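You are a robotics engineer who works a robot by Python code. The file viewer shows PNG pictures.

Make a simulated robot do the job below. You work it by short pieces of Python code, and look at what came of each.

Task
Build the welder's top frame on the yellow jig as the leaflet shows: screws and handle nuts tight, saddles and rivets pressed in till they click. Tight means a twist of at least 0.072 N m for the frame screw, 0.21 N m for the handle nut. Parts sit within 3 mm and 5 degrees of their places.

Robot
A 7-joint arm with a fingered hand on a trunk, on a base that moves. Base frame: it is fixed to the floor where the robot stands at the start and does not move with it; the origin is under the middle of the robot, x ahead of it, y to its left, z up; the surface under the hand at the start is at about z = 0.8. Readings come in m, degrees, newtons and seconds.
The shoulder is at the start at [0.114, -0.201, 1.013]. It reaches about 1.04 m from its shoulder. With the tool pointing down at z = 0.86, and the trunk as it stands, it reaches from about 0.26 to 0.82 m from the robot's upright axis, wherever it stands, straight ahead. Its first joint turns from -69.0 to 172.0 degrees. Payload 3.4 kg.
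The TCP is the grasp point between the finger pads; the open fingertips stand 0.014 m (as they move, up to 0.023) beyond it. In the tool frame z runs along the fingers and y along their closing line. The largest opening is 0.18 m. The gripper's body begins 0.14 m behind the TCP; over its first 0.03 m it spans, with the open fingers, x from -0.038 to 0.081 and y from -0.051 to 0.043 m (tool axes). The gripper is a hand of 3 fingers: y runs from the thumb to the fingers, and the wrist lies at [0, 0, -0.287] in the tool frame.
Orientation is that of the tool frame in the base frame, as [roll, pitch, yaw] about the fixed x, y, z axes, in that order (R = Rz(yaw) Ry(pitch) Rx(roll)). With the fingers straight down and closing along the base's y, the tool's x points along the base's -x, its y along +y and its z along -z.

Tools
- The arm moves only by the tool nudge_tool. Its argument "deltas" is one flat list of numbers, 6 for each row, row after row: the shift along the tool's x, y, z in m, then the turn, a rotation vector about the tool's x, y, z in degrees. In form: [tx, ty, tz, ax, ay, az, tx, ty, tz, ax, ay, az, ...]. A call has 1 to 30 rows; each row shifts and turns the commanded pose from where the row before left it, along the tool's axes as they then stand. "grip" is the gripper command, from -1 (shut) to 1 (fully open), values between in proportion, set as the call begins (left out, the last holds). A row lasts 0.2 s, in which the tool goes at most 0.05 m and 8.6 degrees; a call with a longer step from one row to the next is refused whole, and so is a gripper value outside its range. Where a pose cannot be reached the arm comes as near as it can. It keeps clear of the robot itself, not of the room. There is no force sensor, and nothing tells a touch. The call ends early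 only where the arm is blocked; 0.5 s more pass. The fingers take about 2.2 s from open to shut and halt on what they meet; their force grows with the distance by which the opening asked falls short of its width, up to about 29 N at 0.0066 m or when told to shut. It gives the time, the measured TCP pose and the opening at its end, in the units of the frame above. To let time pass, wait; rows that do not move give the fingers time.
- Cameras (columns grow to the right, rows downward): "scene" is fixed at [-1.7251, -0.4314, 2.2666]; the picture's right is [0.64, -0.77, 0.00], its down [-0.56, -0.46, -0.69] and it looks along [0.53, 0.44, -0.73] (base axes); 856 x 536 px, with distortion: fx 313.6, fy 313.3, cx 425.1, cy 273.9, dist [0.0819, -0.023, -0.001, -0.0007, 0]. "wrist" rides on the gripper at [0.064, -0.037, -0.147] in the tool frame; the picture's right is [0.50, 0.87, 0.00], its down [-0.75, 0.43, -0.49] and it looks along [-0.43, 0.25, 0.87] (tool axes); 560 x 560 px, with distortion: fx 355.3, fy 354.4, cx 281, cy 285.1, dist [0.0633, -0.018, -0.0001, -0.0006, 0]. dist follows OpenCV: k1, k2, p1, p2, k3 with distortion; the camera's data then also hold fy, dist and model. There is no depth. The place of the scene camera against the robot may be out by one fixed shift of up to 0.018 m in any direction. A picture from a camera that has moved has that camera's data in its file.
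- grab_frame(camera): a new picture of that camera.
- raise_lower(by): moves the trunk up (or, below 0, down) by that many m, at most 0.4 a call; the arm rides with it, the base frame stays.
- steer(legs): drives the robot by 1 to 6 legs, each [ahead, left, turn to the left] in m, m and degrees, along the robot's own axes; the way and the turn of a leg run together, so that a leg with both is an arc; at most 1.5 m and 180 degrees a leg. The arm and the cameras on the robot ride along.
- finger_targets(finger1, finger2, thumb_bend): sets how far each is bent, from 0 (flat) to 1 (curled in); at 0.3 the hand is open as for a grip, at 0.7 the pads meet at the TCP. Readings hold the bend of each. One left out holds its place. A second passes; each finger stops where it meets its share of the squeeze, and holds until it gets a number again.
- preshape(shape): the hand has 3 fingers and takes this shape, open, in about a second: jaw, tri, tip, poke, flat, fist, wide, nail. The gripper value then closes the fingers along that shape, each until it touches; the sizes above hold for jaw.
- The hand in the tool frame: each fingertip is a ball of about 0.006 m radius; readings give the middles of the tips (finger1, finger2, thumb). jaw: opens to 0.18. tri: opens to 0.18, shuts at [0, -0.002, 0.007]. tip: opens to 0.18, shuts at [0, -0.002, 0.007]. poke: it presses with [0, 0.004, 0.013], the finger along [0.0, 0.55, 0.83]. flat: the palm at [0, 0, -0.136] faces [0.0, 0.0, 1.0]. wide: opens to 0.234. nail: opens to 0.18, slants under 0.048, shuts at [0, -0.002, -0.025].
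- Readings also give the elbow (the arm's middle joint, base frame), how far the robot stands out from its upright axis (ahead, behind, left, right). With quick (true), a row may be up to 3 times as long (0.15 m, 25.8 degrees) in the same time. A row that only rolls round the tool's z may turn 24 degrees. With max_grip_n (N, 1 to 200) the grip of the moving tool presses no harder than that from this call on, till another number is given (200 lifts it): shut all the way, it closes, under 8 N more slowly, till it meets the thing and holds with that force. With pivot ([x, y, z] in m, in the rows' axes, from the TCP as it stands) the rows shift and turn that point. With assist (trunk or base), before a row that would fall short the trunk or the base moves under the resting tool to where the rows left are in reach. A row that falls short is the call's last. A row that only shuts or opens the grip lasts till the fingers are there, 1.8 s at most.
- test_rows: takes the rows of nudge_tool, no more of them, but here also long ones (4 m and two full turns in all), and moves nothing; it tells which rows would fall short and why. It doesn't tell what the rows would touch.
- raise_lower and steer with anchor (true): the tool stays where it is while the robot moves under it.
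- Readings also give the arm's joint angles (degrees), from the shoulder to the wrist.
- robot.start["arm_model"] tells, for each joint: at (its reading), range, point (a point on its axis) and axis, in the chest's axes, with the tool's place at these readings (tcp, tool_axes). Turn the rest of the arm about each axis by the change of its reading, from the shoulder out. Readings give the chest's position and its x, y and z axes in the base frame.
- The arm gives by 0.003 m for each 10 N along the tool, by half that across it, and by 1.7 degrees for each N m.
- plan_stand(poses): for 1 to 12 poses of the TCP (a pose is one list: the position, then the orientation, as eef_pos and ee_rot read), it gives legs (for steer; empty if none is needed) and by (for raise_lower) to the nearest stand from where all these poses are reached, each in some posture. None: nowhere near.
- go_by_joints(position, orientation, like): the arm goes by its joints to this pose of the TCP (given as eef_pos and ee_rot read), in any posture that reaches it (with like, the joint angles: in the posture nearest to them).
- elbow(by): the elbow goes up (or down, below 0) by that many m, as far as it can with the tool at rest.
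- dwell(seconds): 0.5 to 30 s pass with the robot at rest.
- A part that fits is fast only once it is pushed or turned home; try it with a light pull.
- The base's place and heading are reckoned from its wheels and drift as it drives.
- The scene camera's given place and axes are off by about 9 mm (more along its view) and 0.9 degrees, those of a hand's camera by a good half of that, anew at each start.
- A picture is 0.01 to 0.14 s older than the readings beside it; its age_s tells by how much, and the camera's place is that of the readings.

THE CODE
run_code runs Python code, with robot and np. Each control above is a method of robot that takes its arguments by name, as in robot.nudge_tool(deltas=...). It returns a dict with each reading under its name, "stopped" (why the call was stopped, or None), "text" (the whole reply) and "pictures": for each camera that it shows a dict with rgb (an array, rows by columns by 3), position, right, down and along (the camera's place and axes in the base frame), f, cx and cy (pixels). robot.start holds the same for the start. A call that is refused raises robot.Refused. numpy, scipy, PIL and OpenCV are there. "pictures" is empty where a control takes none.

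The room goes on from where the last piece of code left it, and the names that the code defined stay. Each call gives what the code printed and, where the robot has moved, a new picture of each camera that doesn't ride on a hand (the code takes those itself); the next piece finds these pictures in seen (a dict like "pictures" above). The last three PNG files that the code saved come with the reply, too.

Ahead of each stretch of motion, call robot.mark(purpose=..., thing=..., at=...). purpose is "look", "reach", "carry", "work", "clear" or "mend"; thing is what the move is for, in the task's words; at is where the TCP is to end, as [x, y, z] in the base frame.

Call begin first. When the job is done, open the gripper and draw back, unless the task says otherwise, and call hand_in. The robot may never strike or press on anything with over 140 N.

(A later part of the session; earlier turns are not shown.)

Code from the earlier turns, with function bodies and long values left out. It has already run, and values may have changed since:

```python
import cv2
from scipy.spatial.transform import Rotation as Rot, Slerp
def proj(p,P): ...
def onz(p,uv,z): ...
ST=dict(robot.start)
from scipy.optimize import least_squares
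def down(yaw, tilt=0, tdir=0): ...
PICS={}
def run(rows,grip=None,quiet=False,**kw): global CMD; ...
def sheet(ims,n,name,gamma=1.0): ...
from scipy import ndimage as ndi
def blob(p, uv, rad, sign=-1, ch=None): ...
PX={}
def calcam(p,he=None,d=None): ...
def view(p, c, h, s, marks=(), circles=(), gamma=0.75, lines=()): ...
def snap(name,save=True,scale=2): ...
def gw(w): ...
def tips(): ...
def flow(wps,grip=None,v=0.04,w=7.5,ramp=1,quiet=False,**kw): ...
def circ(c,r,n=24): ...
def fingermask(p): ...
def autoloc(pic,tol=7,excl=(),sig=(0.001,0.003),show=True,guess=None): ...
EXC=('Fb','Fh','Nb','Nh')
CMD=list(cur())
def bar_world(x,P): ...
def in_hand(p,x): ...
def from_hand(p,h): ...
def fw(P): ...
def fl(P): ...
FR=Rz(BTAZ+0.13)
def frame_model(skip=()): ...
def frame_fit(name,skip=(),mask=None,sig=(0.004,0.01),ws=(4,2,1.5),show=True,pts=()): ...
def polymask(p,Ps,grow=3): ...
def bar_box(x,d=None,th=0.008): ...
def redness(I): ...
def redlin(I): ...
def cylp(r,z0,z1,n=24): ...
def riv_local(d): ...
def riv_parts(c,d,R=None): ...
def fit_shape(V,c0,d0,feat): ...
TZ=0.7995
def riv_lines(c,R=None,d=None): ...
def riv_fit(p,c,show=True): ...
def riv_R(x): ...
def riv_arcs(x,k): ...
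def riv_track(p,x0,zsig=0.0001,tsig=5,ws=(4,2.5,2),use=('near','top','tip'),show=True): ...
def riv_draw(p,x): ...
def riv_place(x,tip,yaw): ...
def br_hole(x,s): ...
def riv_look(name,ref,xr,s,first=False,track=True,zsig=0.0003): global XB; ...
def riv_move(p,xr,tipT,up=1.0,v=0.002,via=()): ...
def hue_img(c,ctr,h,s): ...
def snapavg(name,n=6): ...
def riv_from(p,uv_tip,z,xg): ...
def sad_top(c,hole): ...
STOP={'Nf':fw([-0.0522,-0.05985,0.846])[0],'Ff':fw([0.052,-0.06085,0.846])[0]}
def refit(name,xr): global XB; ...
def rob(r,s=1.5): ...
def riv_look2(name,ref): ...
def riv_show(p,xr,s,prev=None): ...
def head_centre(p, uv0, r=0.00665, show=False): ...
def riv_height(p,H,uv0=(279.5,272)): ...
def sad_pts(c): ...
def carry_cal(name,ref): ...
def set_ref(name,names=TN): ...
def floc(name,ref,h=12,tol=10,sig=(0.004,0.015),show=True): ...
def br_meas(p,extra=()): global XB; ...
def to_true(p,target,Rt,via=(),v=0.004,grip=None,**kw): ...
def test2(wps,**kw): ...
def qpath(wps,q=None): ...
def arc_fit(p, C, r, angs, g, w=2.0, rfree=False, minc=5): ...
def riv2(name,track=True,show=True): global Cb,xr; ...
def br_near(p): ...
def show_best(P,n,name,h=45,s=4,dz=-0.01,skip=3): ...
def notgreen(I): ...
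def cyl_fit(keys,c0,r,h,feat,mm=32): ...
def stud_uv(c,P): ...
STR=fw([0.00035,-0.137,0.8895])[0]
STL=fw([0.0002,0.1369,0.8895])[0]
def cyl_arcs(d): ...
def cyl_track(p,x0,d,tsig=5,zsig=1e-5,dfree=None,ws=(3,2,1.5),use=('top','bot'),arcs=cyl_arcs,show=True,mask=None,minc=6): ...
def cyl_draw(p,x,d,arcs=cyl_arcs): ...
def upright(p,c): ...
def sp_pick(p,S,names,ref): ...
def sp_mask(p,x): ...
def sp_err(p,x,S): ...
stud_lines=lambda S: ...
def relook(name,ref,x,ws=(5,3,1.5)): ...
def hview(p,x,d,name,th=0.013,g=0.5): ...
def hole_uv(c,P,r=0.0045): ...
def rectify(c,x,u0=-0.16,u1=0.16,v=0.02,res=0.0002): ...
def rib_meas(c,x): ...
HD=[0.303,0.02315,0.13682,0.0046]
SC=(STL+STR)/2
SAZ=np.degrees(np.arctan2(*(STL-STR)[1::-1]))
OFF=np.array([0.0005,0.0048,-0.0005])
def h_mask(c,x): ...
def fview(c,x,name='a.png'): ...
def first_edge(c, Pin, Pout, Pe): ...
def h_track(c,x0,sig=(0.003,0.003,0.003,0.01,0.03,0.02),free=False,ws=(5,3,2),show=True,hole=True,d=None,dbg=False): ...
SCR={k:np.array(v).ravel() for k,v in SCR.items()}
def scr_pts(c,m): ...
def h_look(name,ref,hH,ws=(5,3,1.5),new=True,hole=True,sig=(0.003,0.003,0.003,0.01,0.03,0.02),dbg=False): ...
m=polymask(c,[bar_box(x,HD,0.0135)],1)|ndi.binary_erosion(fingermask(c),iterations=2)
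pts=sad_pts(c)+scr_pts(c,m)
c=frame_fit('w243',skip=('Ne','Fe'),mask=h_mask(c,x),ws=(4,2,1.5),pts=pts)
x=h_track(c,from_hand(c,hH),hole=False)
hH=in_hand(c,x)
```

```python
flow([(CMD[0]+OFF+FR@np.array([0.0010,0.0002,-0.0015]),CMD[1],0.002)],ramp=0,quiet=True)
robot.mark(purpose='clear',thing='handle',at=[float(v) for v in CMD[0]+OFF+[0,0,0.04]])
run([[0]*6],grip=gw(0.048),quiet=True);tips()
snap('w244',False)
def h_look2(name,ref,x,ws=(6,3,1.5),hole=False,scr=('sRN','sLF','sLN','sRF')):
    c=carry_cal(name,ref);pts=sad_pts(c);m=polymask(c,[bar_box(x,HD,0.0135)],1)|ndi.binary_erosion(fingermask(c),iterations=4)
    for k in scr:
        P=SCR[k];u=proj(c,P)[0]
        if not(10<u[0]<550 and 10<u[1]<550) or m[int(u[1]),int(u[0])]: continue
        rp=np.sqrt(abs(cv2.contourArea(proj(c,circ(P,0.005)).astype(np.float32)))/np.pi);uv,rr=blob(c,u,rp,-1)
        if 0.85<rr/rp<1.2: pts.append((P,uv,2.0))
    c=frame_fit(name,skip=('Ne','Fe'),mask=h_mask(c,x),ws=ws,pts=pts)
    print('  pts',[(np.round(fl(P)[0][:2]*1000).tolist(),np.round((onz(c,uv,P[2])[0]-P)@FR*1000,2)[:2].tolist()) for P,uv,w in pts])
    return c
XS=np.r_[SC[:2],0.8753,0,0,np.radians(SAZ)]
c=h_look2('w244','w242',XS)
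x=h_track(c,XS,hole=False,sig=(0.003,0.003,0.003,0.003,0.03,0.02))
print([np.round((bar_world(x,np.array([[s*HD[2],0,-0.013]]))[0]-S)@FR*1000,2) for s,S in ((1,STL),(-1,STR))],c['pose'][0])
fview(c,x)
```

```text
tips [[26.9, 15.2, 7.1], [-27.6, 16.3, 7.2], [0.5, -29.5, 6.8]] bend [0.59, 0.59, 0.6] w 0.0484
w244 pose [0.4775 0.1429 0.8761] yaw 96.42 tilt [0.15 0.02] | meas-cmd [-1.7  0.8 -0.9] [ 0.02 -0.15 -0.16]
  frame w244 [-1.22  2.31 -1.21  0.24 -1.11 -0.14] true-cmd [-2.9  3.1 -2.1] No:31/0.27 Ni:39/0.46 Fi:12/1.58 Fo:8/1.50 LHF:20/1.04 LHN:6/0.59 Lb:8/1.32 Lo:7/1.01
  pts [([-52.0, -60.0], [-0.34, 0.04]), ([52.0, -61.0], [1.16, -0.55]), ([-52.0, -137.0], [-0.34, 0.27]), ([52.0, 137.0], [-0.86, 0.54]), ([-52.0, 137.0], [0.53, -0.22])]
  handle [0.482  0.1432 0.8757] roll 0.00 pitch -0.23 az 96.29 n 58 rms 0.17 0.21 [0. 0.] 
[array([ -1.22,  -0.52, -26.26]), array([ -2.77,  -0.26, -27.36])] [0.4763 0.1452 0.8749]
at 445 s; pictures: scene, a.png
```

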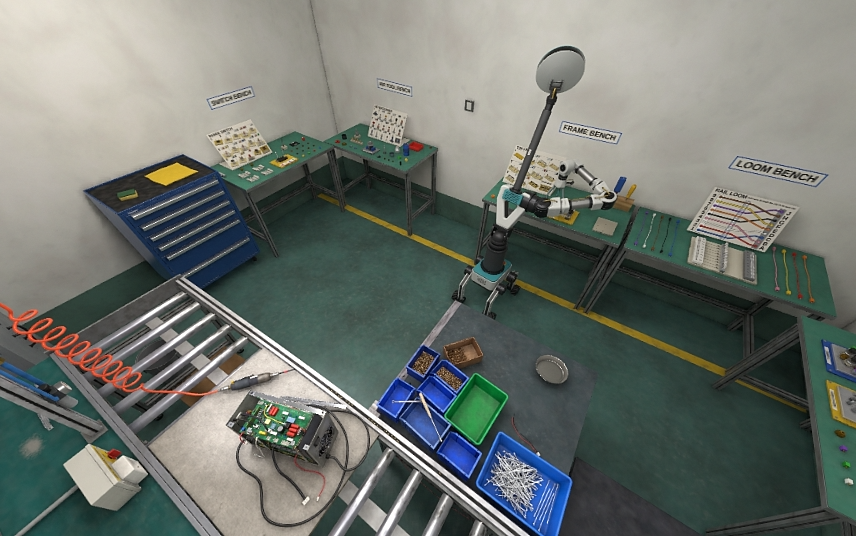

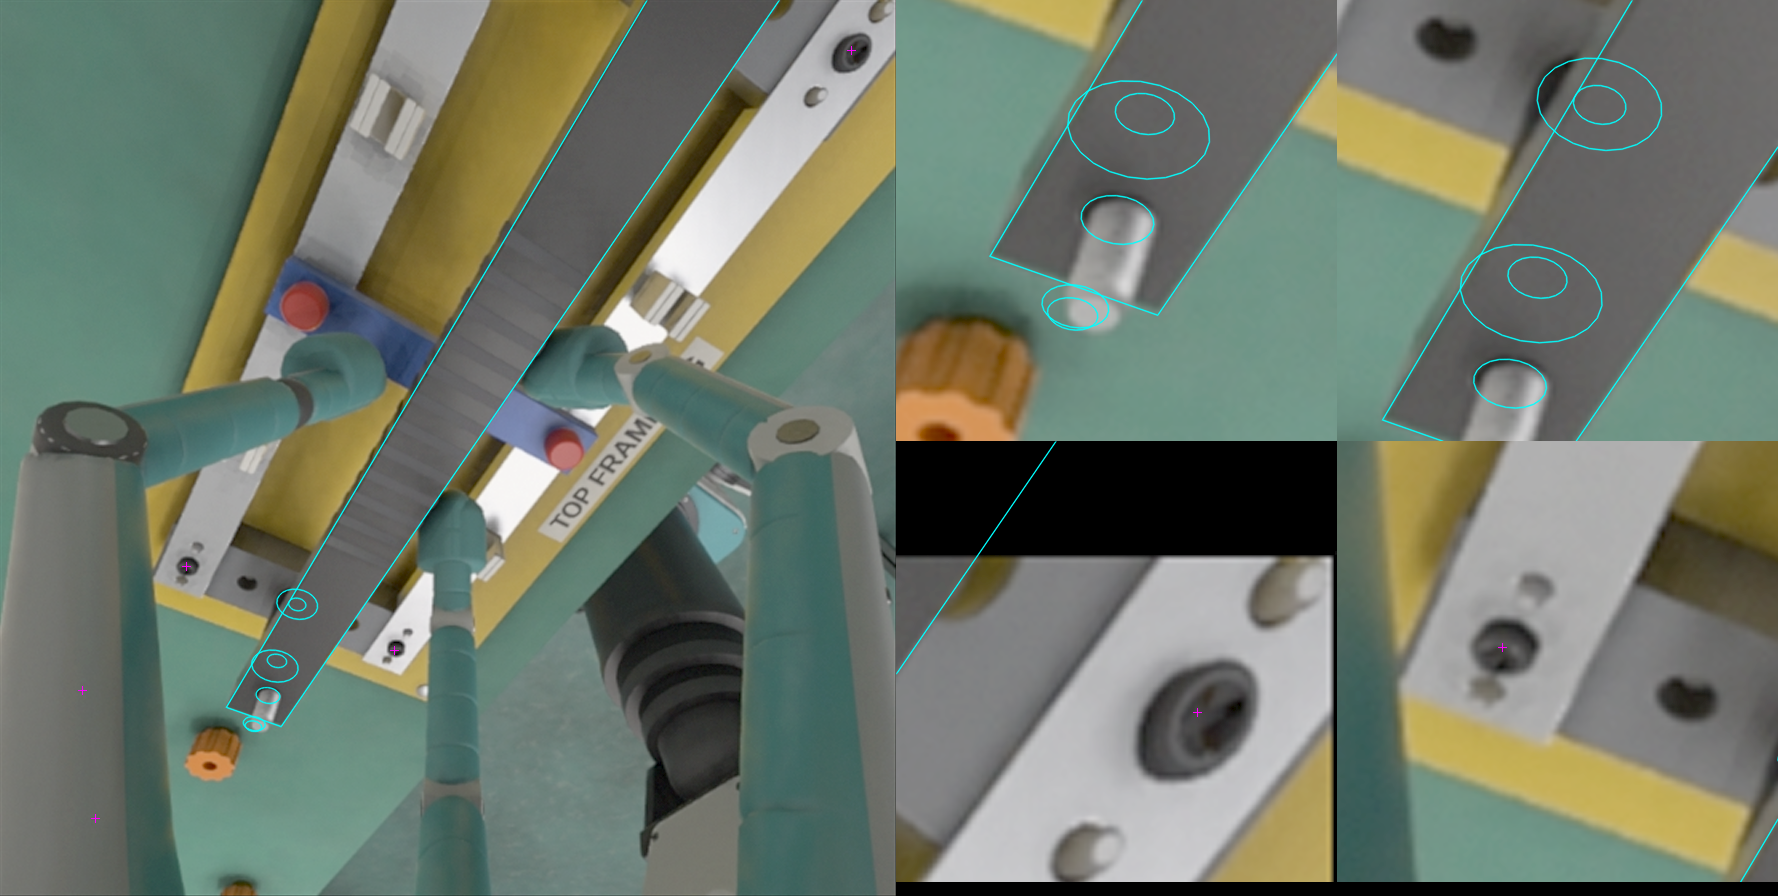

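```python
for n in ('w240','w241','w242','w243','w244'):
    c=PICS[n]['cal'];c0=carry_cal(n,'w242') if 0 else None
    q=PICS['w242'];a0,R0=q['pose'];d=np.r_[q['cal']['pose'][0]-a0,Rot.from_matrix(q['cal']['pose'][1]@R0.T).as_rotvec()];cc=calcam(PICS[n],None,d);PICS[n]['cc']=cc
ims=[]
for n in ('w242','w243','w244'):
    cc=PICS[n]['cc'];L=[M[1] for M in frame_model(('Ne','Fe'))]+stud_lines(STL)+[circ(P,0.005) for P in SCR.values()]+[circ(PX['nut1'],0.0145),circ(PX['nut1'],0.004),np.array([PX[k] for k in ('T1','T2','T3','T4','T1')]),np.array([PX[k] for k in ('J1','J2','J4','J3','J1')]),circ(PX['C2'],0.004)]
    for P in (SCR['sRN']+FR@[0,0.02,0],SCR['sLN'],SCR['sLF'],STL+FR@[0.005,0,0.005]):
        ims.append(view(cc,tuple(proj(cc,P)[0]),50,4.5,lines=L,gamma=0.6))
sheet(ims,4,'a.png')
```

```text
at 445 s; pictures: a.png
```

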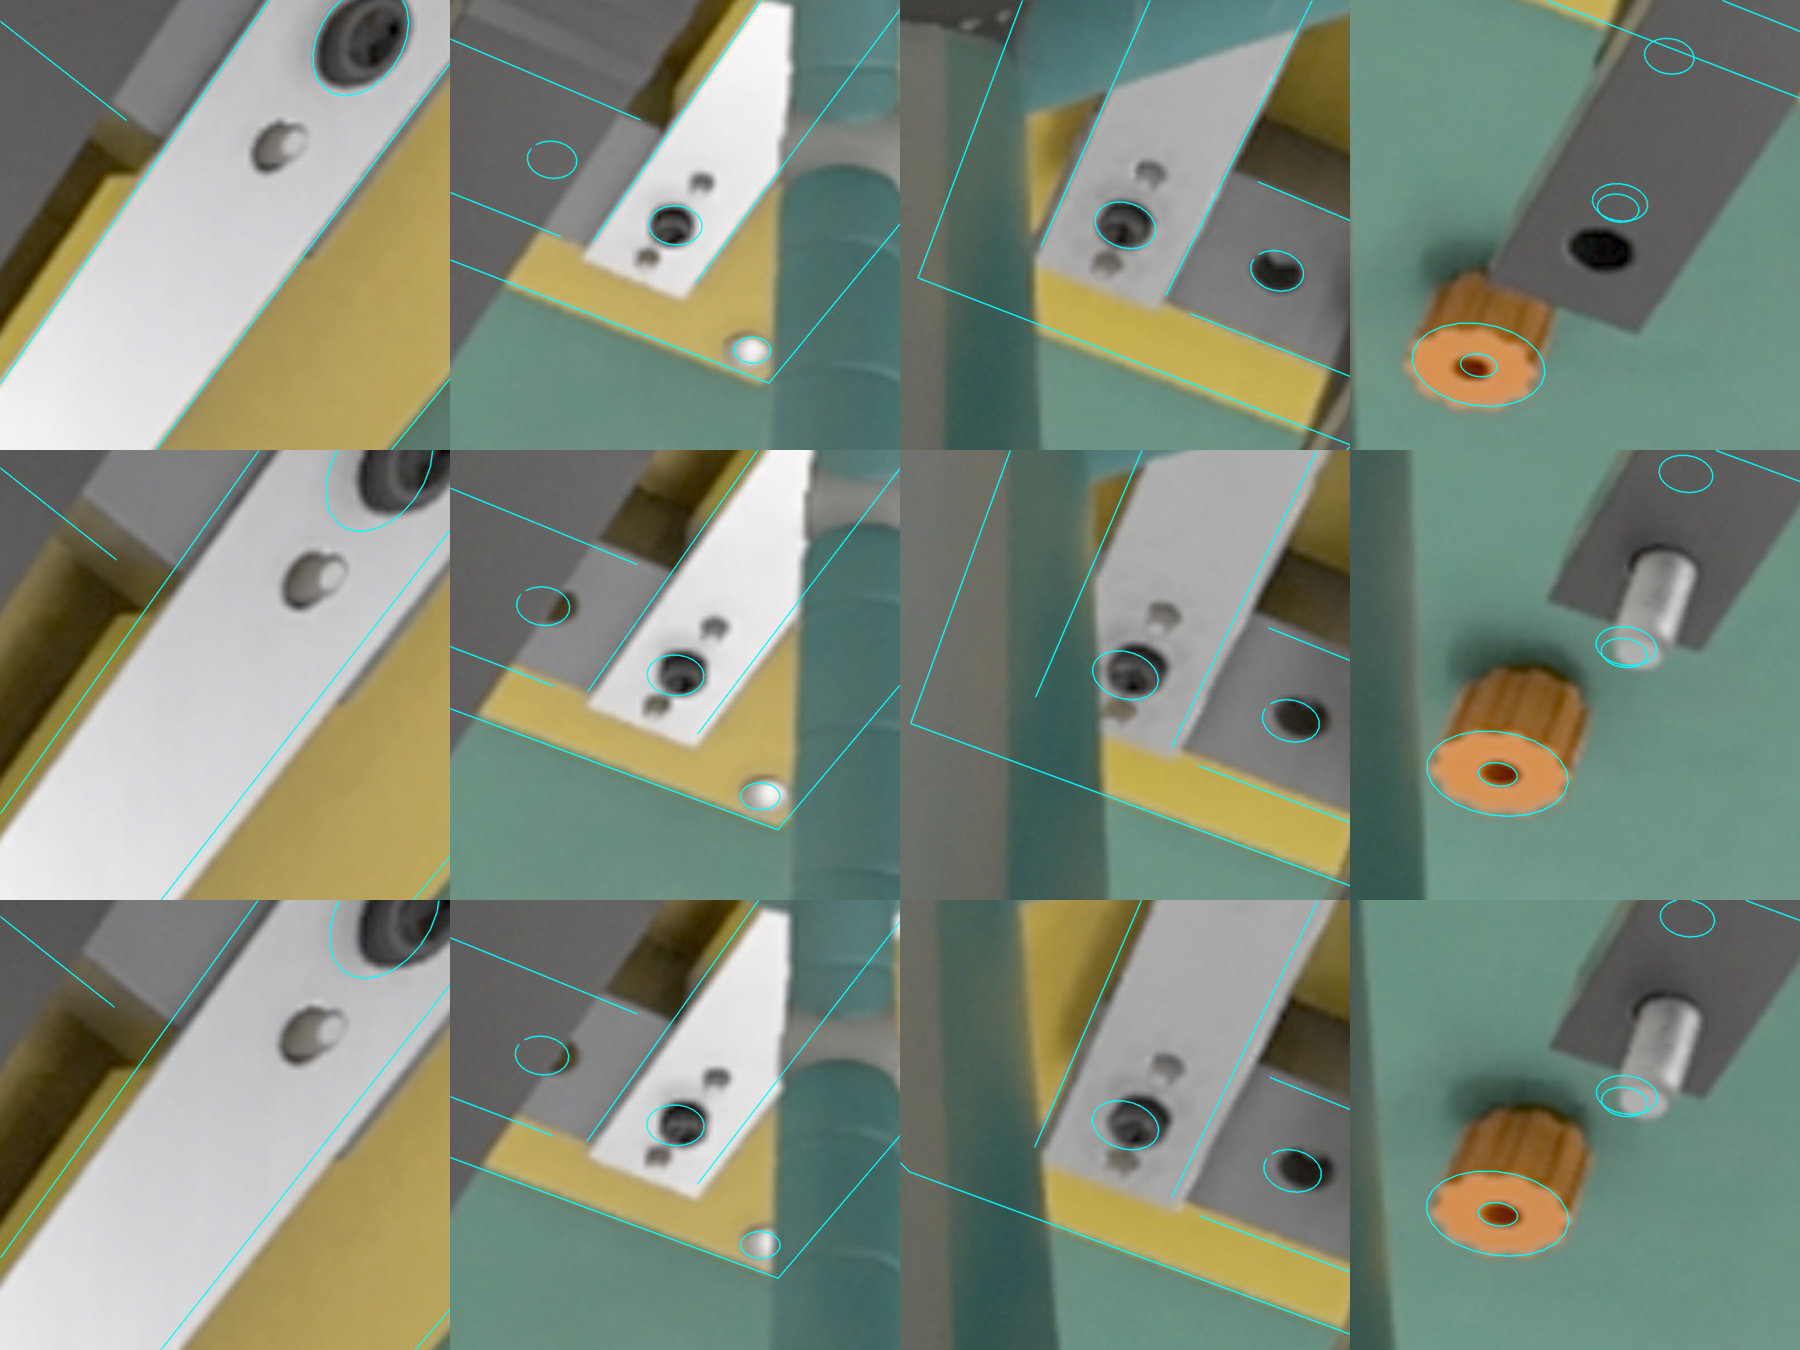

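```python
def tmatch(p,q,P,h=8,tol=10,nz=None):
    uv=proj(p,P)[0];uq=proj(q,P)[0]
    if not all(h<a<559-h for a in np.r_[uv,uq]): return None,0
    S=3;xs=np.arange(-h,h+1e-6,1/S);X,Y=np.meshgrid(uv[0]+xs,uv[1]+xs)
    w=proj(q,onz(p,np.c_[X.ravel(),Y.ravel()],P[2])).reshape(len(xs),len(xs),2).astype(np.float32)
    T=cv2.remap(q['rgb'],w[...,0],w[...,1],cv2.INTER_CUBIC,borderMode=cv2.BORDER_REPLICATE)
    xs2=np.arange(-h-tol,h+tol+1e-6,1/S);X,Y=np.meshgrid(uv[0]+xs2,uv[1]+xs2)
    I=cv2.remap(p['rgb'],X.astype(np.float32),Y.astype(np.float32),cv2.INTER_CUBIC,borderMode=cv2.BORDER_REPLICATE)
    m=cv2.matchTemplate(I,T,cv2.TM_CCOEFF_NORMED);iy,ix=np.unravel_index(m.argmax(),m.shape)
    if not(0<ix<m.shape[1]-1 and 0<iy<m.shape[0]-1): return None,0
    sub=lambda a,b,c:0.5*(a-c)/(a-2*b+c-1e-12)
    return uv+np.array([ix+sub(*m[iy,ix-1:ix+2]),iy+sub(*m[iy-1:iy+2,ix])])/S-tol,m.max()
q=PICS['w242']['cal']
f3=lambda v:np.array(fw(np.array(v)/1000)).ravel()
JP={'nut1':PX['nut1'],'C2':PX['C2'],'T3':f3([-90,45,809]),'T3b':f3([-90,32,809]),'T1':f3([-90,-48,809]),'T1b':f3([-90,-38,809])}
FP={'sLN':SCR['sLN'],'sLF':SCR['sLF'],'sRN':SCR['sRN'],'pRN':f3([-52.3,-126,829.5]),'tFf':STOP['Ff'],'tNf':STOP['Nf'],'riv':f3([52.2,0,845]),'LHF':PX['LHF'],'cLN':f3([-61,155,828.4])}
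for n in ('w241','w243','w244'):
    cc=PICS[n]['cc'];print(n,ST['chest position'])
    M={}
    for k,P in {**JP,**FP}.items():
        u,s=tmatch(cc,q,P)
        if u is not None and s>0.8: M[k]=u;print('   ',k,np.round(u-proj(cc,P)[0],1),round(s,2),end='')
    print()
    for nm,D in (('frame',FP),('jig',JP),('all',{**JP,**FP})):
        ks=[k for k in D if k in M];X=np.array([D[k] for k in ks]);U=np.array([M[k] for k in ks])
        a0,R0=PICS['w242']['pose'];d0=np.r_[q['pose'][0]-a0,Rot.from_matrix(q['pose'][1]@R0.T).as_rotvec()]
        s=least_squares(lambda d:np.r_[((proj(calcam(PICS[n],None,d),X)-U)/0.2).ravel(),(d-d0)[:3]/0.005,(d-d0)[3:]/0.02],d0,x_scale=0.001,loss='soft_l1',f_scale=2)
        print('  ',nm,np.round((s.x-d0)*np.r_[[1000]*3,[57.3]*3],2),dict(zip(ks,np.round(np.linalg.norm(proj(calcam(PICS[n],None,s.x),X)-U,axis=1),1).tolist())))
```

```text
w241 [0.1481, 0.3154, 1.0164]
    nut1 [ 2.  -0.5] 0.99    C2 [ 1.7 -0.2] 0.99    T3 [ 1.7 -0. ] 0.99    T3b [ 1.8 -0. ] 0.99    T1 [2.1 0. ] 0.99    T1b [ 2.1 -0. ] 1.0    sLN [ 1.7 -0. ] 1.0    sLF [ 2. -0.] 0.99    sRN [ 3.1 -0.3] 1.0    pRN [ 2.8 -0.3] 0.99    tFf [2.  0.8] 0.99    tNf [2.4 0.2] 0.99    riv [2.3 0.3] 0.92    LHF [ 2.  -0.1] 0.99    cLN [ 1.7 -0. ] 1.0
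   frame [ 0.96  0.39 -0.17  0.21 -0.12 -0.09] {'sLN': 0.0, 'sLF': 0.1, 'sRN': 0.1, 'pRN': 0.1, 'tFf': 0.4, 'tNf': 0.2, 'riv': 0.2, 'LHF': 0.1, 'cLN': 0.0}
   jig [ 0.96  0.5   0.02  0.15 -0.1  -0.09] {'nut1': 0.0, 'C2': 0.0, 'T3': 0.1, 'T3b': 0.0, 'T1': 0.0, 'T1b': 0.0}
   all [ 1.08  0.44 -0.17  0.19 -0.03 -0.08] {'nut1': 0.0, 'C2': 0.1, 'T3': 0.1, 'T3b': 0.1, 'T1': 0.1, 'T1b': 0.1, 'sLN': 0.1, 'sLF': 0.1, 'sRN': 0.1, 'pRN': 0.1, 'tFf': 0.4, 'tNf': 0.1, 'riv': 0.2, 'LHF': 0.1, 'cLN': 0.1}
w243 [0.1481, 0.3154, 1.0164]
    nut1 [ 2.4 -1.1] 0.99    C2 [ 2.4 -0.7] 0.99    T3 [ 3.3 -0.5] 0.99    T3b [ 3.3 -0.5] 0.98    T1 [ 4.3 -0.7] 0.99    T1b [ 4.2 -0.6] 0.99    sLN [ 2.5 -0.7] 0.99    sLF [ 2.7 -1.1] 0.99    sRN [ 7.  -2.3] 0.97    pRN [ 6.1 -1.8] 0.98    tFf [ 5.  -2.3] 0.99    tNf [ 3.9 -0.1] 0.99    LHF [ 2.8 -1.3] 0.97    cLN [ 2.5 -0.6] 0.99
   frame [ 1.15  1.71 -0.32  0.21 -0.15  0.07] {'sLN': 0.0, 'sLF': 0.2, 'sRN': 0.3, 'pRN': 0.3, 'tFf': 0.4, 'tNf': 1.2, 'LHF': 0.2, 'cLN': 0.2}
   jig [ 1.48  1.76 -0.41  0.19 -0.    0.03] {'nut1': 0.0, 'C2': 0.0, 'T3': 0.1, 'T3b': 0.0, 'T1': 0.0, 'T1b': 0.0}
   all [ 1.19  1.75 -0.29  0.19 -0.16  0.05] {'nut1': 0.3, 'C2': 0.2, 'T3': 0.2, 'T3b': 0.1, 'T1': 0.1, 'T1b': 0.1, 'sLN': 0.1, 'sLF': 0.3, 'sRN': 0.2, 'pRN': 0.3, 'tFf': 0.4, 'tNf': 1.3, 'LHF': 0.2, 'cLN': 0.0}
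w244 [0.1481, 0.3154, 1.0164]
    nut1 [ 2.6 -0.7] 0.99    C2 [ 0.4 -0.5] 0.82    T3 [ 3.3 -0.4] 0.99    T3b [ 3.4 -0.4] 0.99    sLN [ 2.7 -0.5] 0.99    sLF [ 3.3 -0.7] 0.99    sRN [ 6.1 -0.5] 0.95    pRN [ 5.2 -0.3] 0.99    tFf [ 6.  -0.7] 0.99    tNf [4.1 0.4] 0.98    LHF [ 3.4 -0.9] 0.97    cLN [ 2.8 -0.5] 0.99
   frame [ 1.72  1.5   0.21  0.08 -0.08  0.07] {'sLN': 0.1, 'sLF': 0.2, 'sRN': 0.4, 'pRN': 0.4, 'tFf': 0.4, 'tNf': 1.0, 'LHF': 0.3, 'cLN': 0.1}
   jig [ 0.93  1.68 -2.15  0.42  0.24 -0.14] {'nut1': 0.2, 'C2': 2.1, 'T3': 0.1, 'T3b': 0.1}
   all [ 1.77  1.55  0.23  0.06 -0.04  0.07] {'nut1': 0.3, 'C2': 2.0, 'T3': 0.3, 'T3b': 0.2, 'sLN': 0.1, 'sLF': 0.2, 'sRN': 0.3, 'pRN': 0.4, 'tFf': 0.3, 'tNf': 1.1, 'LHF': 0.2, 'cLN': 0.1}
at 445 s; pictures: none, as the robot has not moved
```

```python
def dcorr(name):
    q=PICS[name];a0,R0=q['pose'];return np.r_[q['cal']['pose'][0]-a0,Rot.from_matrix(q['cal']['pose'][1]@R0.T).as_rotvec()]
def tloc(n,refs,D,sig=(0.003,0.005),h=8,tol=12,show=True,thr=0.88,d0=None):
    refs=[refs] if isinstance(refs,str) else refs
    d0=dcorr(refs[0]) if d0 is None else d0;cc=calcam(PICS[n],None,d0)
    for it in range(2):
        X=[];U=[];ks=[]
        for k,P in D.items():
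            best=(None,thr)
            for r in refs:
                u,s=tmatch(cc,PICS[r]['cal'],np.array(P),h,tol if it==0 else 4)
                if u is not None and s>best[1]: best=(u,s)
            if best[0] is not None: X.append(P);U.append(best[0]);ks.append(k)
        X=np.array(X);U=np.array(U)
        s=least_squares(lambda d:np.r_[((proj(calcam(PICS[n],None,d),X)-U)/0.25).ravel(),(d-d0)[:3]/sig[0],(d-d0)[3:]/sig[1]],d0,x_scale=0.001,loss='soft_l1',f_scale=1.5)
        cc=calcam(PICS[n],None,s.x)
    PICS[n]['cal']=cc
    if show: print('  tloc',n,np.round(s.x*np.r_[[1000]*3,[57.3]*3],2),'true-cmd',np.round((cc['pose'][0]-PICS[n]['cmd'][0])*1000,1),dict(zip(ks,np.round(np.linalg.norm(proj(cc,X)-U,axis=1),1).tolist())))
    return cc
c=tloc('w244','w242',{**JP,**FP})
x=h_track(c,XS,hole=False,sig=(0.003,0.003,0.003,0.003,0.03,0.02))
print([np.round((bar_world(x,np.array([[s*HD[2],0,-0.013]]))[0]-S)@FR*1000,2) for s,S in ((1,STL),(-1,STR))],c['pose'][0])
fview(c,x)
```

```text
tloc w244 [ 0.57  2.89  0.14  0.09 -0.25 -0.09] true-cmd [-1.1  3.7 -0.7] {'nut1': 0.2, 'T3': 0.2, 'T3b': 0.2, 'sLN': 0.2, 'sLF': 0.2, 'sRN': 0.4, 'pRN': 0.4, 'tFf': 0.3, 'tNf': 1.0, 'LHF': 0.2, 'cLN': 0.1}
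  handle [0.4837 0.1438 0.8769] roll 0.00 pitch -0.23 az 96.32 n 58 rms 0.18 0.21 [0. 0.] 
[array([  0.48,  -0.12, -25.07]), array([ -0.91,   0.14, -26.15])] [0.4781 0.1458 0.8763]
at 445 s; pictures: a.png
```

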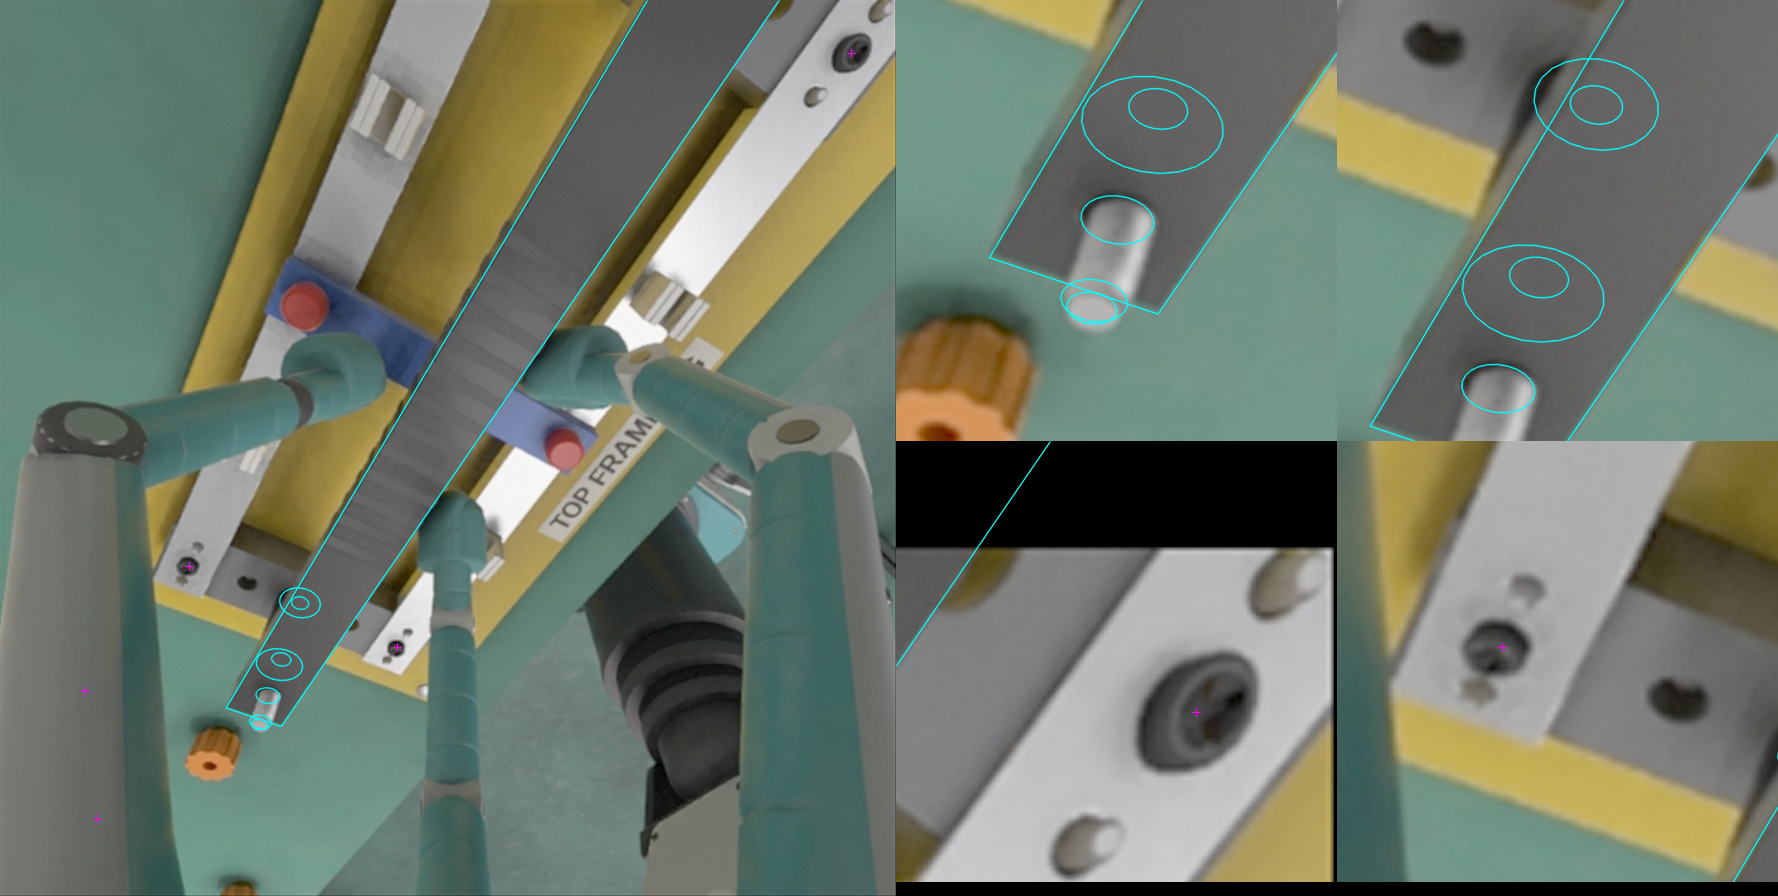

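```python
N1=np.array(PX['nut1']);N2=np.array(PX['nut2']);print(N1,N2)
seq=[(np.r_[0.478,0.16,0.912],down(100)),(np.r_[0.455,0.3,0.915],down(160)),(np.r_[N1[:2],0.86],down(220)),(np.r_[N1[:2],0.82],down(220)),(np.r_[0.455,0.36,0.92],down(280)),(np.r_[STL[:2],0.925],down(335)),(np.r_[STL[:2],0.91],down(335))]+[(np.r_[STL[:2],0.90],down(y)) for y in (270,200,130,60,10)]
qpath(seq)
ims,L=show_best(N1,4,'nut1',h=40,s=5,dz=-0.008);ims2,L=show_best(N2,4,'nut2',h=40,s=5,dz=-0.008);sheet(ims+ims2,4,'a.png')
```

```text
[0.4438 0.43   0.8185] [0.3499 0.5844 0.8184]
[0.478 0.16  0.912] [130.  55. -83. 121. -67. 104.  59.] 0.0
[0.455 0.3   0.915] [125.  30. -77. 117. -67. 102.  20.] 0.0
[0.444 0.43  0.86 ] [119.   9. -79. 107. -76.  99. -30.] 0.0
[0.444 0.43  0.82 ] [116.  10. -82. 109. -80.  96. -29.] 0.0
[0.455 0.36  0.92 ] [117.  17. -67. 110. -73. 111. -92.] 0.0
[0.468 0.28  0.925] [ 114.   29.  -63.  115.  -72.  114. -154.] 0.0
[0.468 0.28  0.91 ] [ 113.   30.  -64.  116.  -73.  113. -154.] 0.0
[0.468 0.28  0.9  ] [118.  33. -72. 117. -72. 107. -91.] 0.0
[0.468 0.28  0.9  ] [126.  35. -81. 118. -68. 100. -24.] 0.0
[0.468 0.28  0.9  ] [134.  36. -90. 118. -65.  93.  43.] 0.0
[0.468 0.28  0.9  ] [ 145.   36. -102.  118.  -60.   85.  108.] 0.0
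[0.468 0.28  0.9  ] [ 159.   33. -119.  119.  -52.   74.  150.] 0.0
nut1 ['w231', 'w229', 'w224', 'w20']
nut2 ['w231', 'w20', 'w229', 'w227']
at 445 s; pictures: a.png
```

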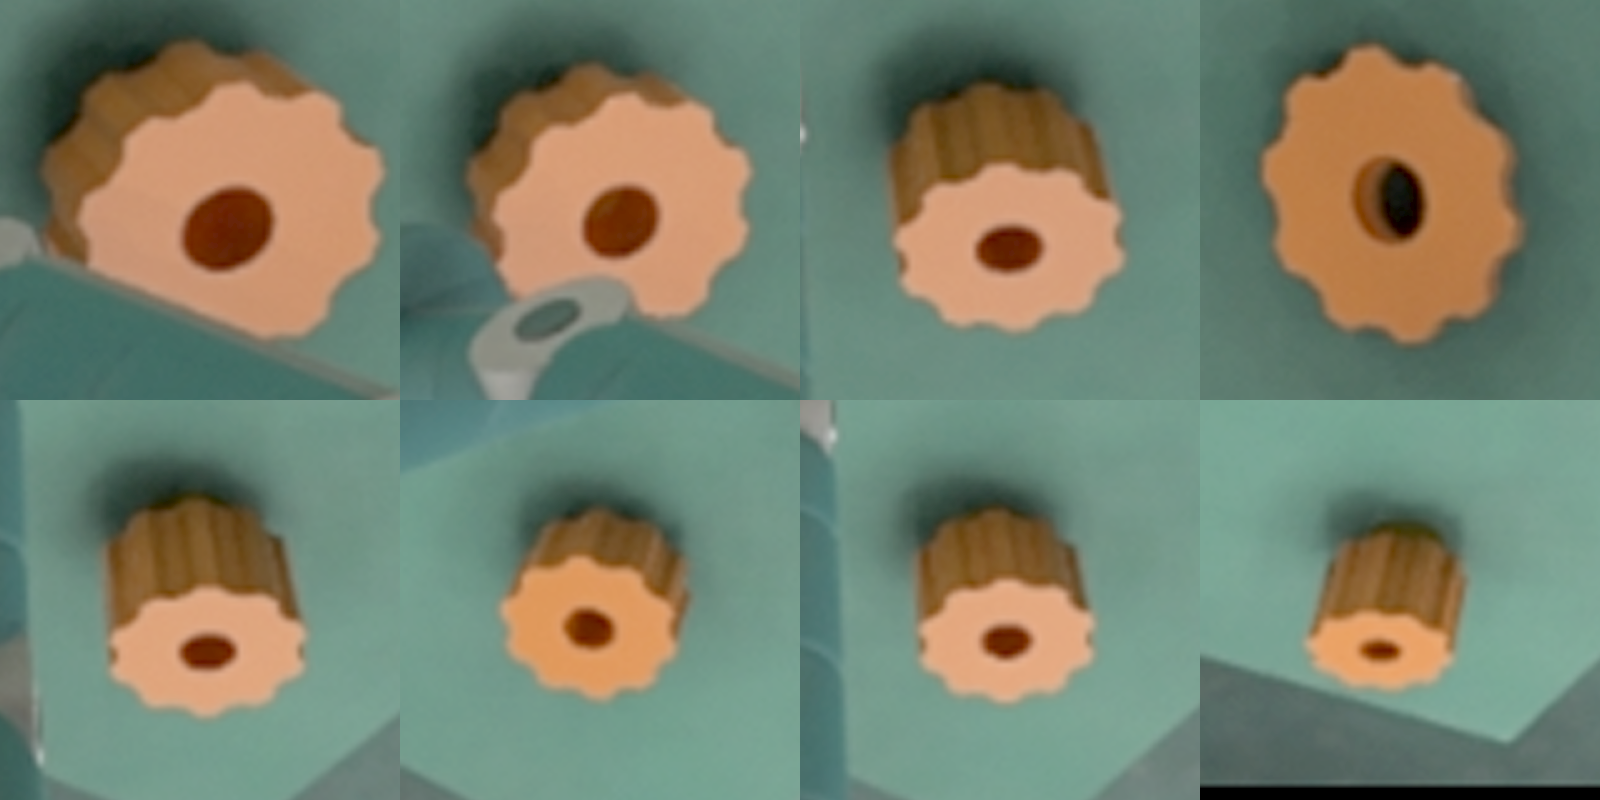

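```python
p0=CMD[0]+OFF
OFF=np.array([0.0,0.0035,-0.0008]);p0=CMD[0]+OFF
wps=[(p0+[0,0,0.022],CMD[1],0.012),(np.r_[0.476,0.17,0.918],down(104),0.025),(np.r_[0.458,0.30,0.918],down(160)),(np.r_[N1[0],N1[1]-0.02,0.88],down(212)),(np.r_[N1[:2],0.852],down(220),0.015)]
test2(wps)
robot.mark(purpose='reach',thing='handle nut',at=[float(N1[0]),float(N1[1]),0.82])
flow(wps,grip=gw(0.046),w=8.4)
p=snap('w245')
```

```text
20 every row is in reach
t 449.3 pos [0.4445, 0.428, 0.852] rot [179.9, 0.2, 39.7] w 0.0458 q [117.9, 8.4, -78.6, 108.0, -77.4, 99.5, -28.3] stop None
   meas-cmd mm [ 0.7  1.5 -0.8] deg [-0.2   0.09 -0.3 ]
w245 pose [0.4436 0.4263 0.8523] yaw 219.73 tilt [-0.09 -0.02] | meas-cmd [-0.1 -0.2 -0.5] [-0.02  0.09 -0.27]
at 449 s; pictures: scene, w245.png
```

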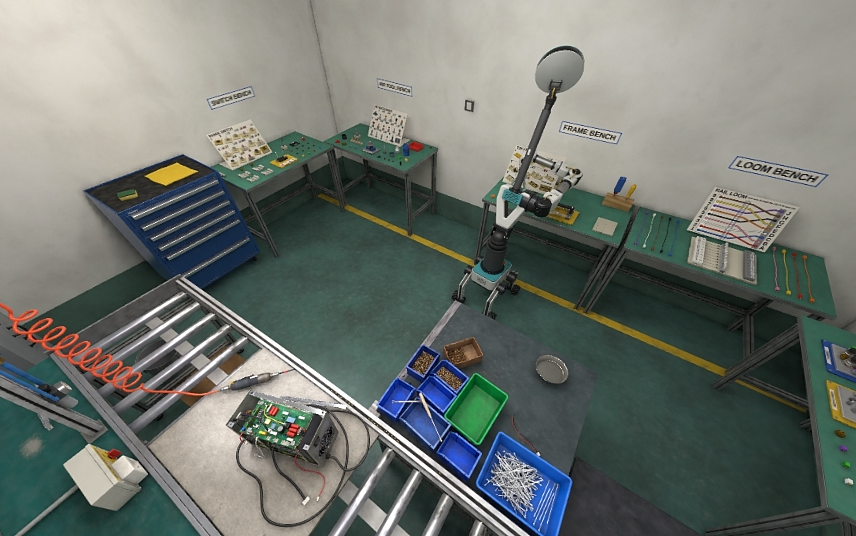

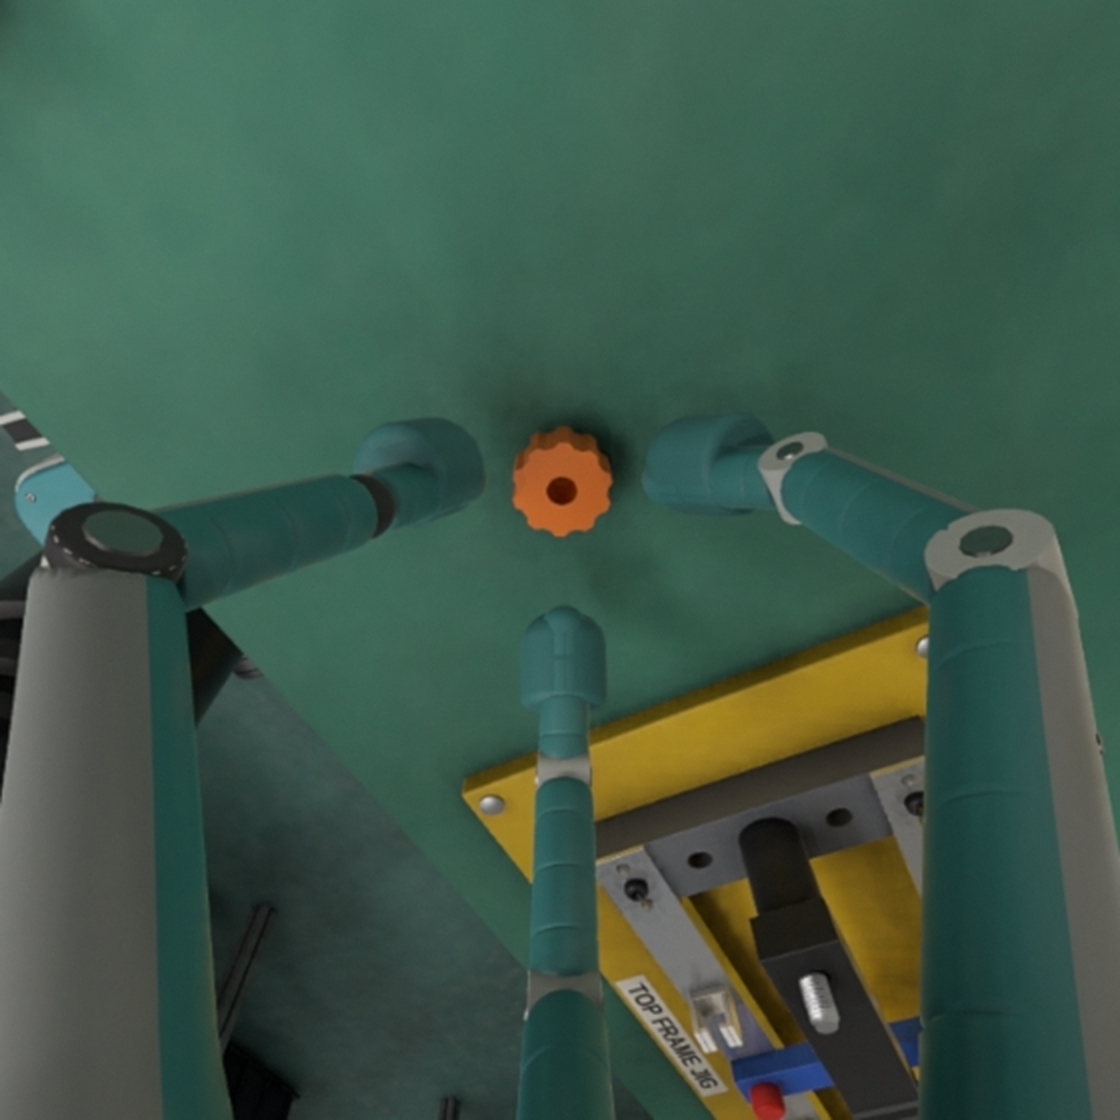

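```python
p=carry_cal('w245','w244')
p=autoloc('w245',7,EXC,(0.003,0.005),guess=p)
def nut_bore(c,P):
    uv=proj(c,P)[0];rp=np.sqrt(abs(cv2.contourArea(proj(c,circ(P,0.004)).astype(np.float32)))/np.pi);u,rr=blob(c,uv,rp,-1,[1,0,0]);return u,rr/rp*4
u,rb=nut_bore(p,N1);print(onz(p,u,N1[2])[0],rb,p['pose'][0])
# triangulate the bore's top from several pictures
V=[]
for n in ('w245','w244','w242','w231','w229','w224','w20'):
    c=PICS[n]['cal'];u,rb=nut_bore(c,N1);V.append((c,u));print(n,onz(c,u,0.8185)[0],round(rb,2))
s=least_squares(lambda P:np.concatenate([proj(c,P)[0]-u for c,u in V]),N1,x_scale=0.001);print(s.x,np.round(s.fun,1))
L=[circ(s.x,0.004),circ(s.x,0.0145),circ(np.r_[s.x[:2],TZ],0.0145),circ(np.r_[s.x[:2],TZ],0.008)]
c7=PICS['w227']['cal']
sheet([view(p,tuple(proj(p,N1)[0]),40,7,lines=L),view(p,tuple(proj(p,STL-[0,0,0.02])[0]),70,4,gamma=0.55,lines=stud_lines(STL)[:2]+[circ(np.r_[STL[:2],0.8758],0.0046)]),view(PICS['w244']['cal'],tuple(proj(PICS['w244']['cal'],N1-[0,0,0.01])[0]),28,10,lines=L),view(c7,tuple(proj(c7,N2-[0,0,0.01])[0]),28,10,gamma=0.5,lines=[l+np.r_[(N2-N1)[:2],0] for l in L]),view(c7,tuple(proj(c7,N2-[0,0,0.01])[0]),28,10,gamma=0.5),view(p,tuple(proj(p,STL-[0,0,0.007])[0]),28,10,gamma=0.8)],3,'a.png')
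```

```text
loc w245 2 feat, med 0.09 corr [-0.1   0.92 -2.58  0.05 -0.02 -0.21] true-cmd [-0.2  0.8 -3.1] []
    ['nut1', 'sLN']
[0.4437 0.43   0.8185] 4.1653103621731375 [0.4435 0.4273 0.8497]
w245 [0.4437 0.43   0.8185] 4.17
w244 [0.4443 0.432  0.8185] 3.9
w242 [0.4445 0.432  0.8185] 3.86
w231 [0.4437 0.43   0.8185] 4.24
w229 [0.4437 0.43   0.8185] 4.2
w224 [0.4437 0.4301 0.8185] 4.12
w20 [0.4431 0.4295 0.8185] 3.52
[0.4439 0.43   0.819 ] [ 0.3  0.3  1.2 -0.4  1.4 -0.3  0.1  0.3  0.1  0.1 -0.   0.5 -1.8 -0.3]
at 449 s; pictures: a.png
```

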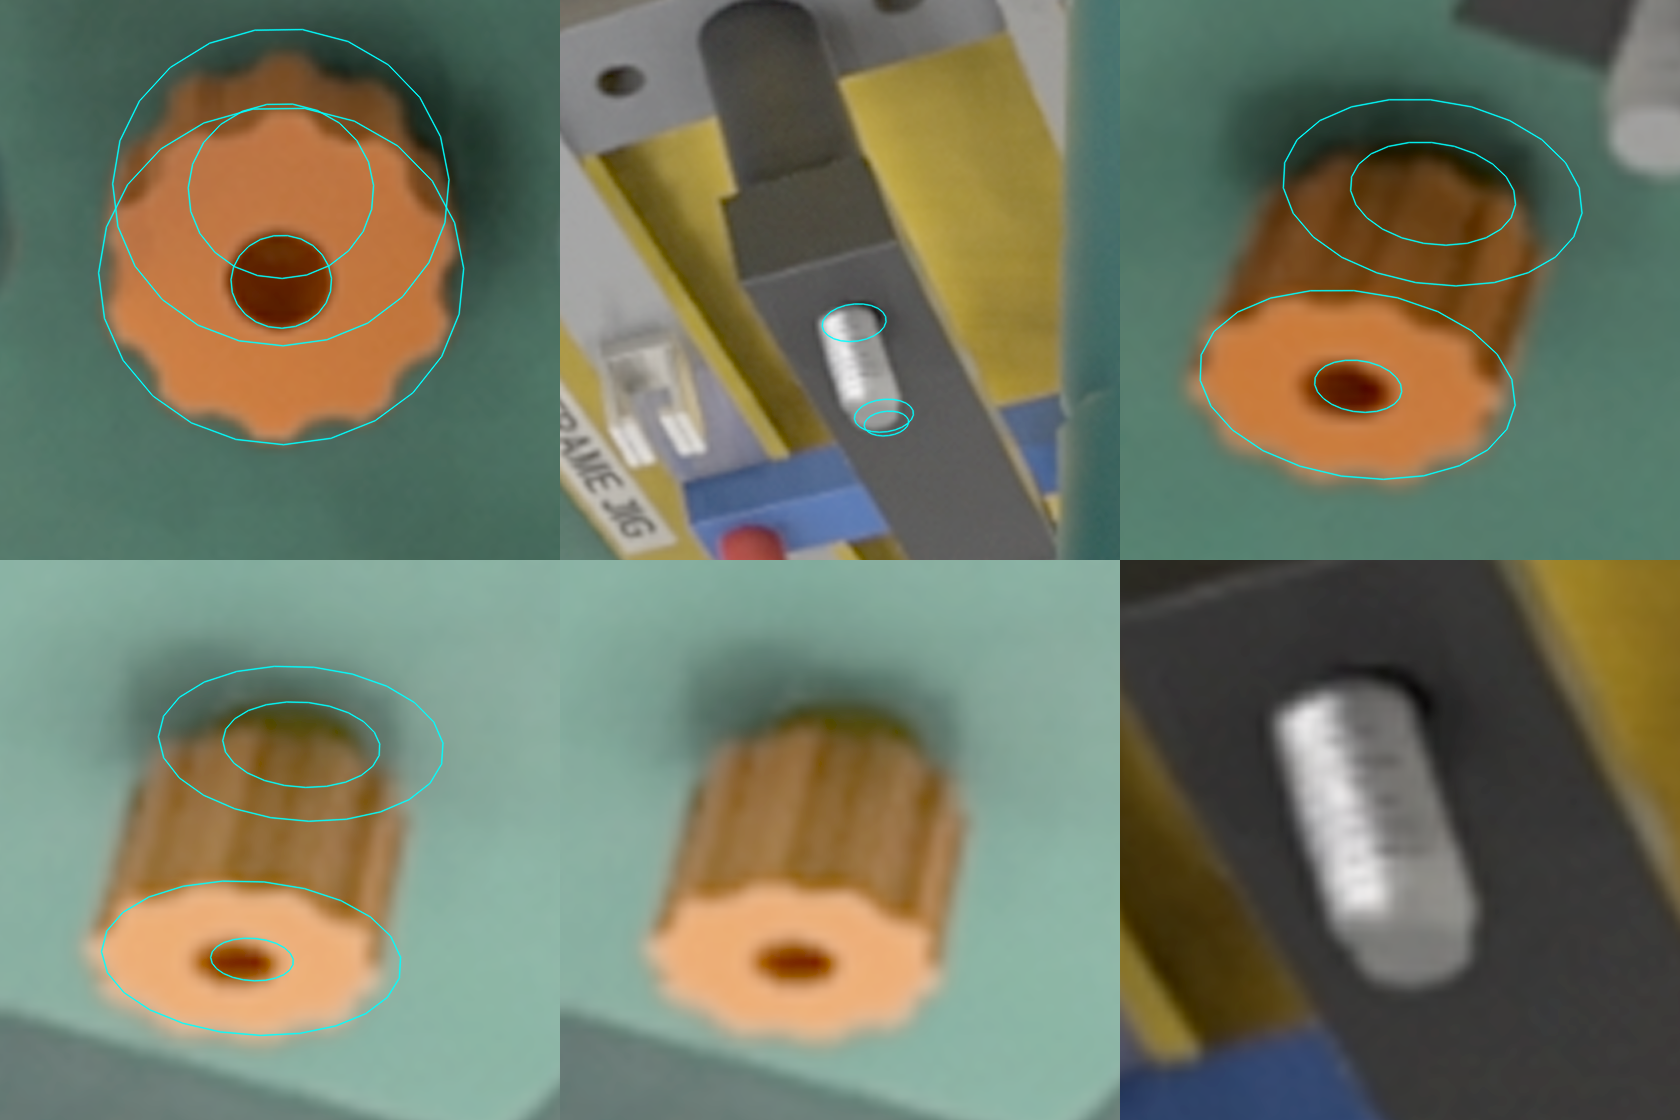

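```python
BL={'C2':(PX['C2'],0.0035,1,None),'C1':(PX['C1'],0.0035,1,None),'C3':(PX['C3'],0.0035,1,None),'C4':(PX['C4'],0.0035,1,None),
    'LHN':(f3([-26.1,136.7,826.5]),0.004,-1,None),'LHF':(f3([26.1,136.7,826.5]),0.004,-1,None),'RHN':(f3([-26.2,-137.0,826.5]),0.004,-1,None),'RHF':(f3([26.0,-137.0,826.5]),0.004,-1,None),
    **{k:(P,0.005,-1,None) for k,P in SCR.items()},'nut1':(np.array([0.4438,0.4301,0.8188]),0.004,-1,[1,0,0]),'nut2':(np.array([0.3499,0.5844,0.8188]),0.004,-1,[1,0,0])}
def bloc(n,d0,names=None,sig=(0.002,0.003),extra=(),show=True,er=3,tol=8,mask=None):
    cc=calcam(PICS[n],None,d0);m=ndi.binary_erosion(fingermask(cc),iterations=er) if er else fingermask(cc)
    if mask is not None: m=m|(mask>0)
    for it in range(2):
        X=[];U=[];ks=[];W=[]
        for k,(P,r_,sg,ch) in BL.items():
            if names is not None and k not in names: continue
            u=proj(cc,P)[0];ring=proj(cc,circ(P,r_*1.3))
            if not all(4<a<555 and 4<b<555 and not m[int(b),int(a)] for a,b in ring): continue
            rp=np.sqrt(abs(cv2.contourArea(proj(cc,circ(P,r_)).astype(np.float32)))/np.pi);uv,rr=blob(cc,u,rp,sg,ch)
            if np.linalg.norm(uv-u)<(tol if it==0 else 2.5) and 0.72<rr/rp<1.3: X.append(P);U.append(uv);ks.append(k);W.append(1)
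        for k,P,uv,w in extra: X.append(P);U.append(uv);ks.append(k);W.append(w)
        X=np.array(X);U=np.array(U);W=np.array(W)[:,None]
        s=least_squares(lambda d:np.r_[((proj(calcam(PICS[n],None,d),X)-U)*W/0.4).ravel(),(d-d0)[:3]/sig[0],(d-d0)[3:]/sig[1]],d0,x_scale=0.001,loss='soft_l1',f_scale=1.5)
        cc=calcam(PICS[n],None,s.x)
    PICS[n]['cal']=cc
    if show: print('  bloc',n,np.round(s.x*np.r_[[1000]*3,[57.3]*3],2),'true-cmd',np.round((cc['pose'][0]-PICS[n]['cmd'][0])*1000,1),dict(zip(ks,np.round(np.linalg.norm(proj(cc,X)-U,axis=1),1).tolist())))
    return cc
p=bloc('w245',np.array([0,0.0015,-0.0005,0,0,0]));print(p['pose'][0],onz(p,nut_bore(p,N1)[0],0.8188))
sheet([view(p,(330,400),150,3,marks=[v[0] for v in BL.values()],lines=stud_lines(STL)[:2])],1,'a.png')
```

```text
bloc w245 [ 0.32  1.81 -0.51  0.05  0.05  0.05] true-cmd [ 0.2  1.6 -1. ] {'LHN': 0.2, 'LHF': 0.6, 'sLN': 0.8, 'nut1': 0.2}
[0.444  0.4281 0.8518] [[0.4438 0.4302 0.8188]]
at 449 s; pictures: a.png
```

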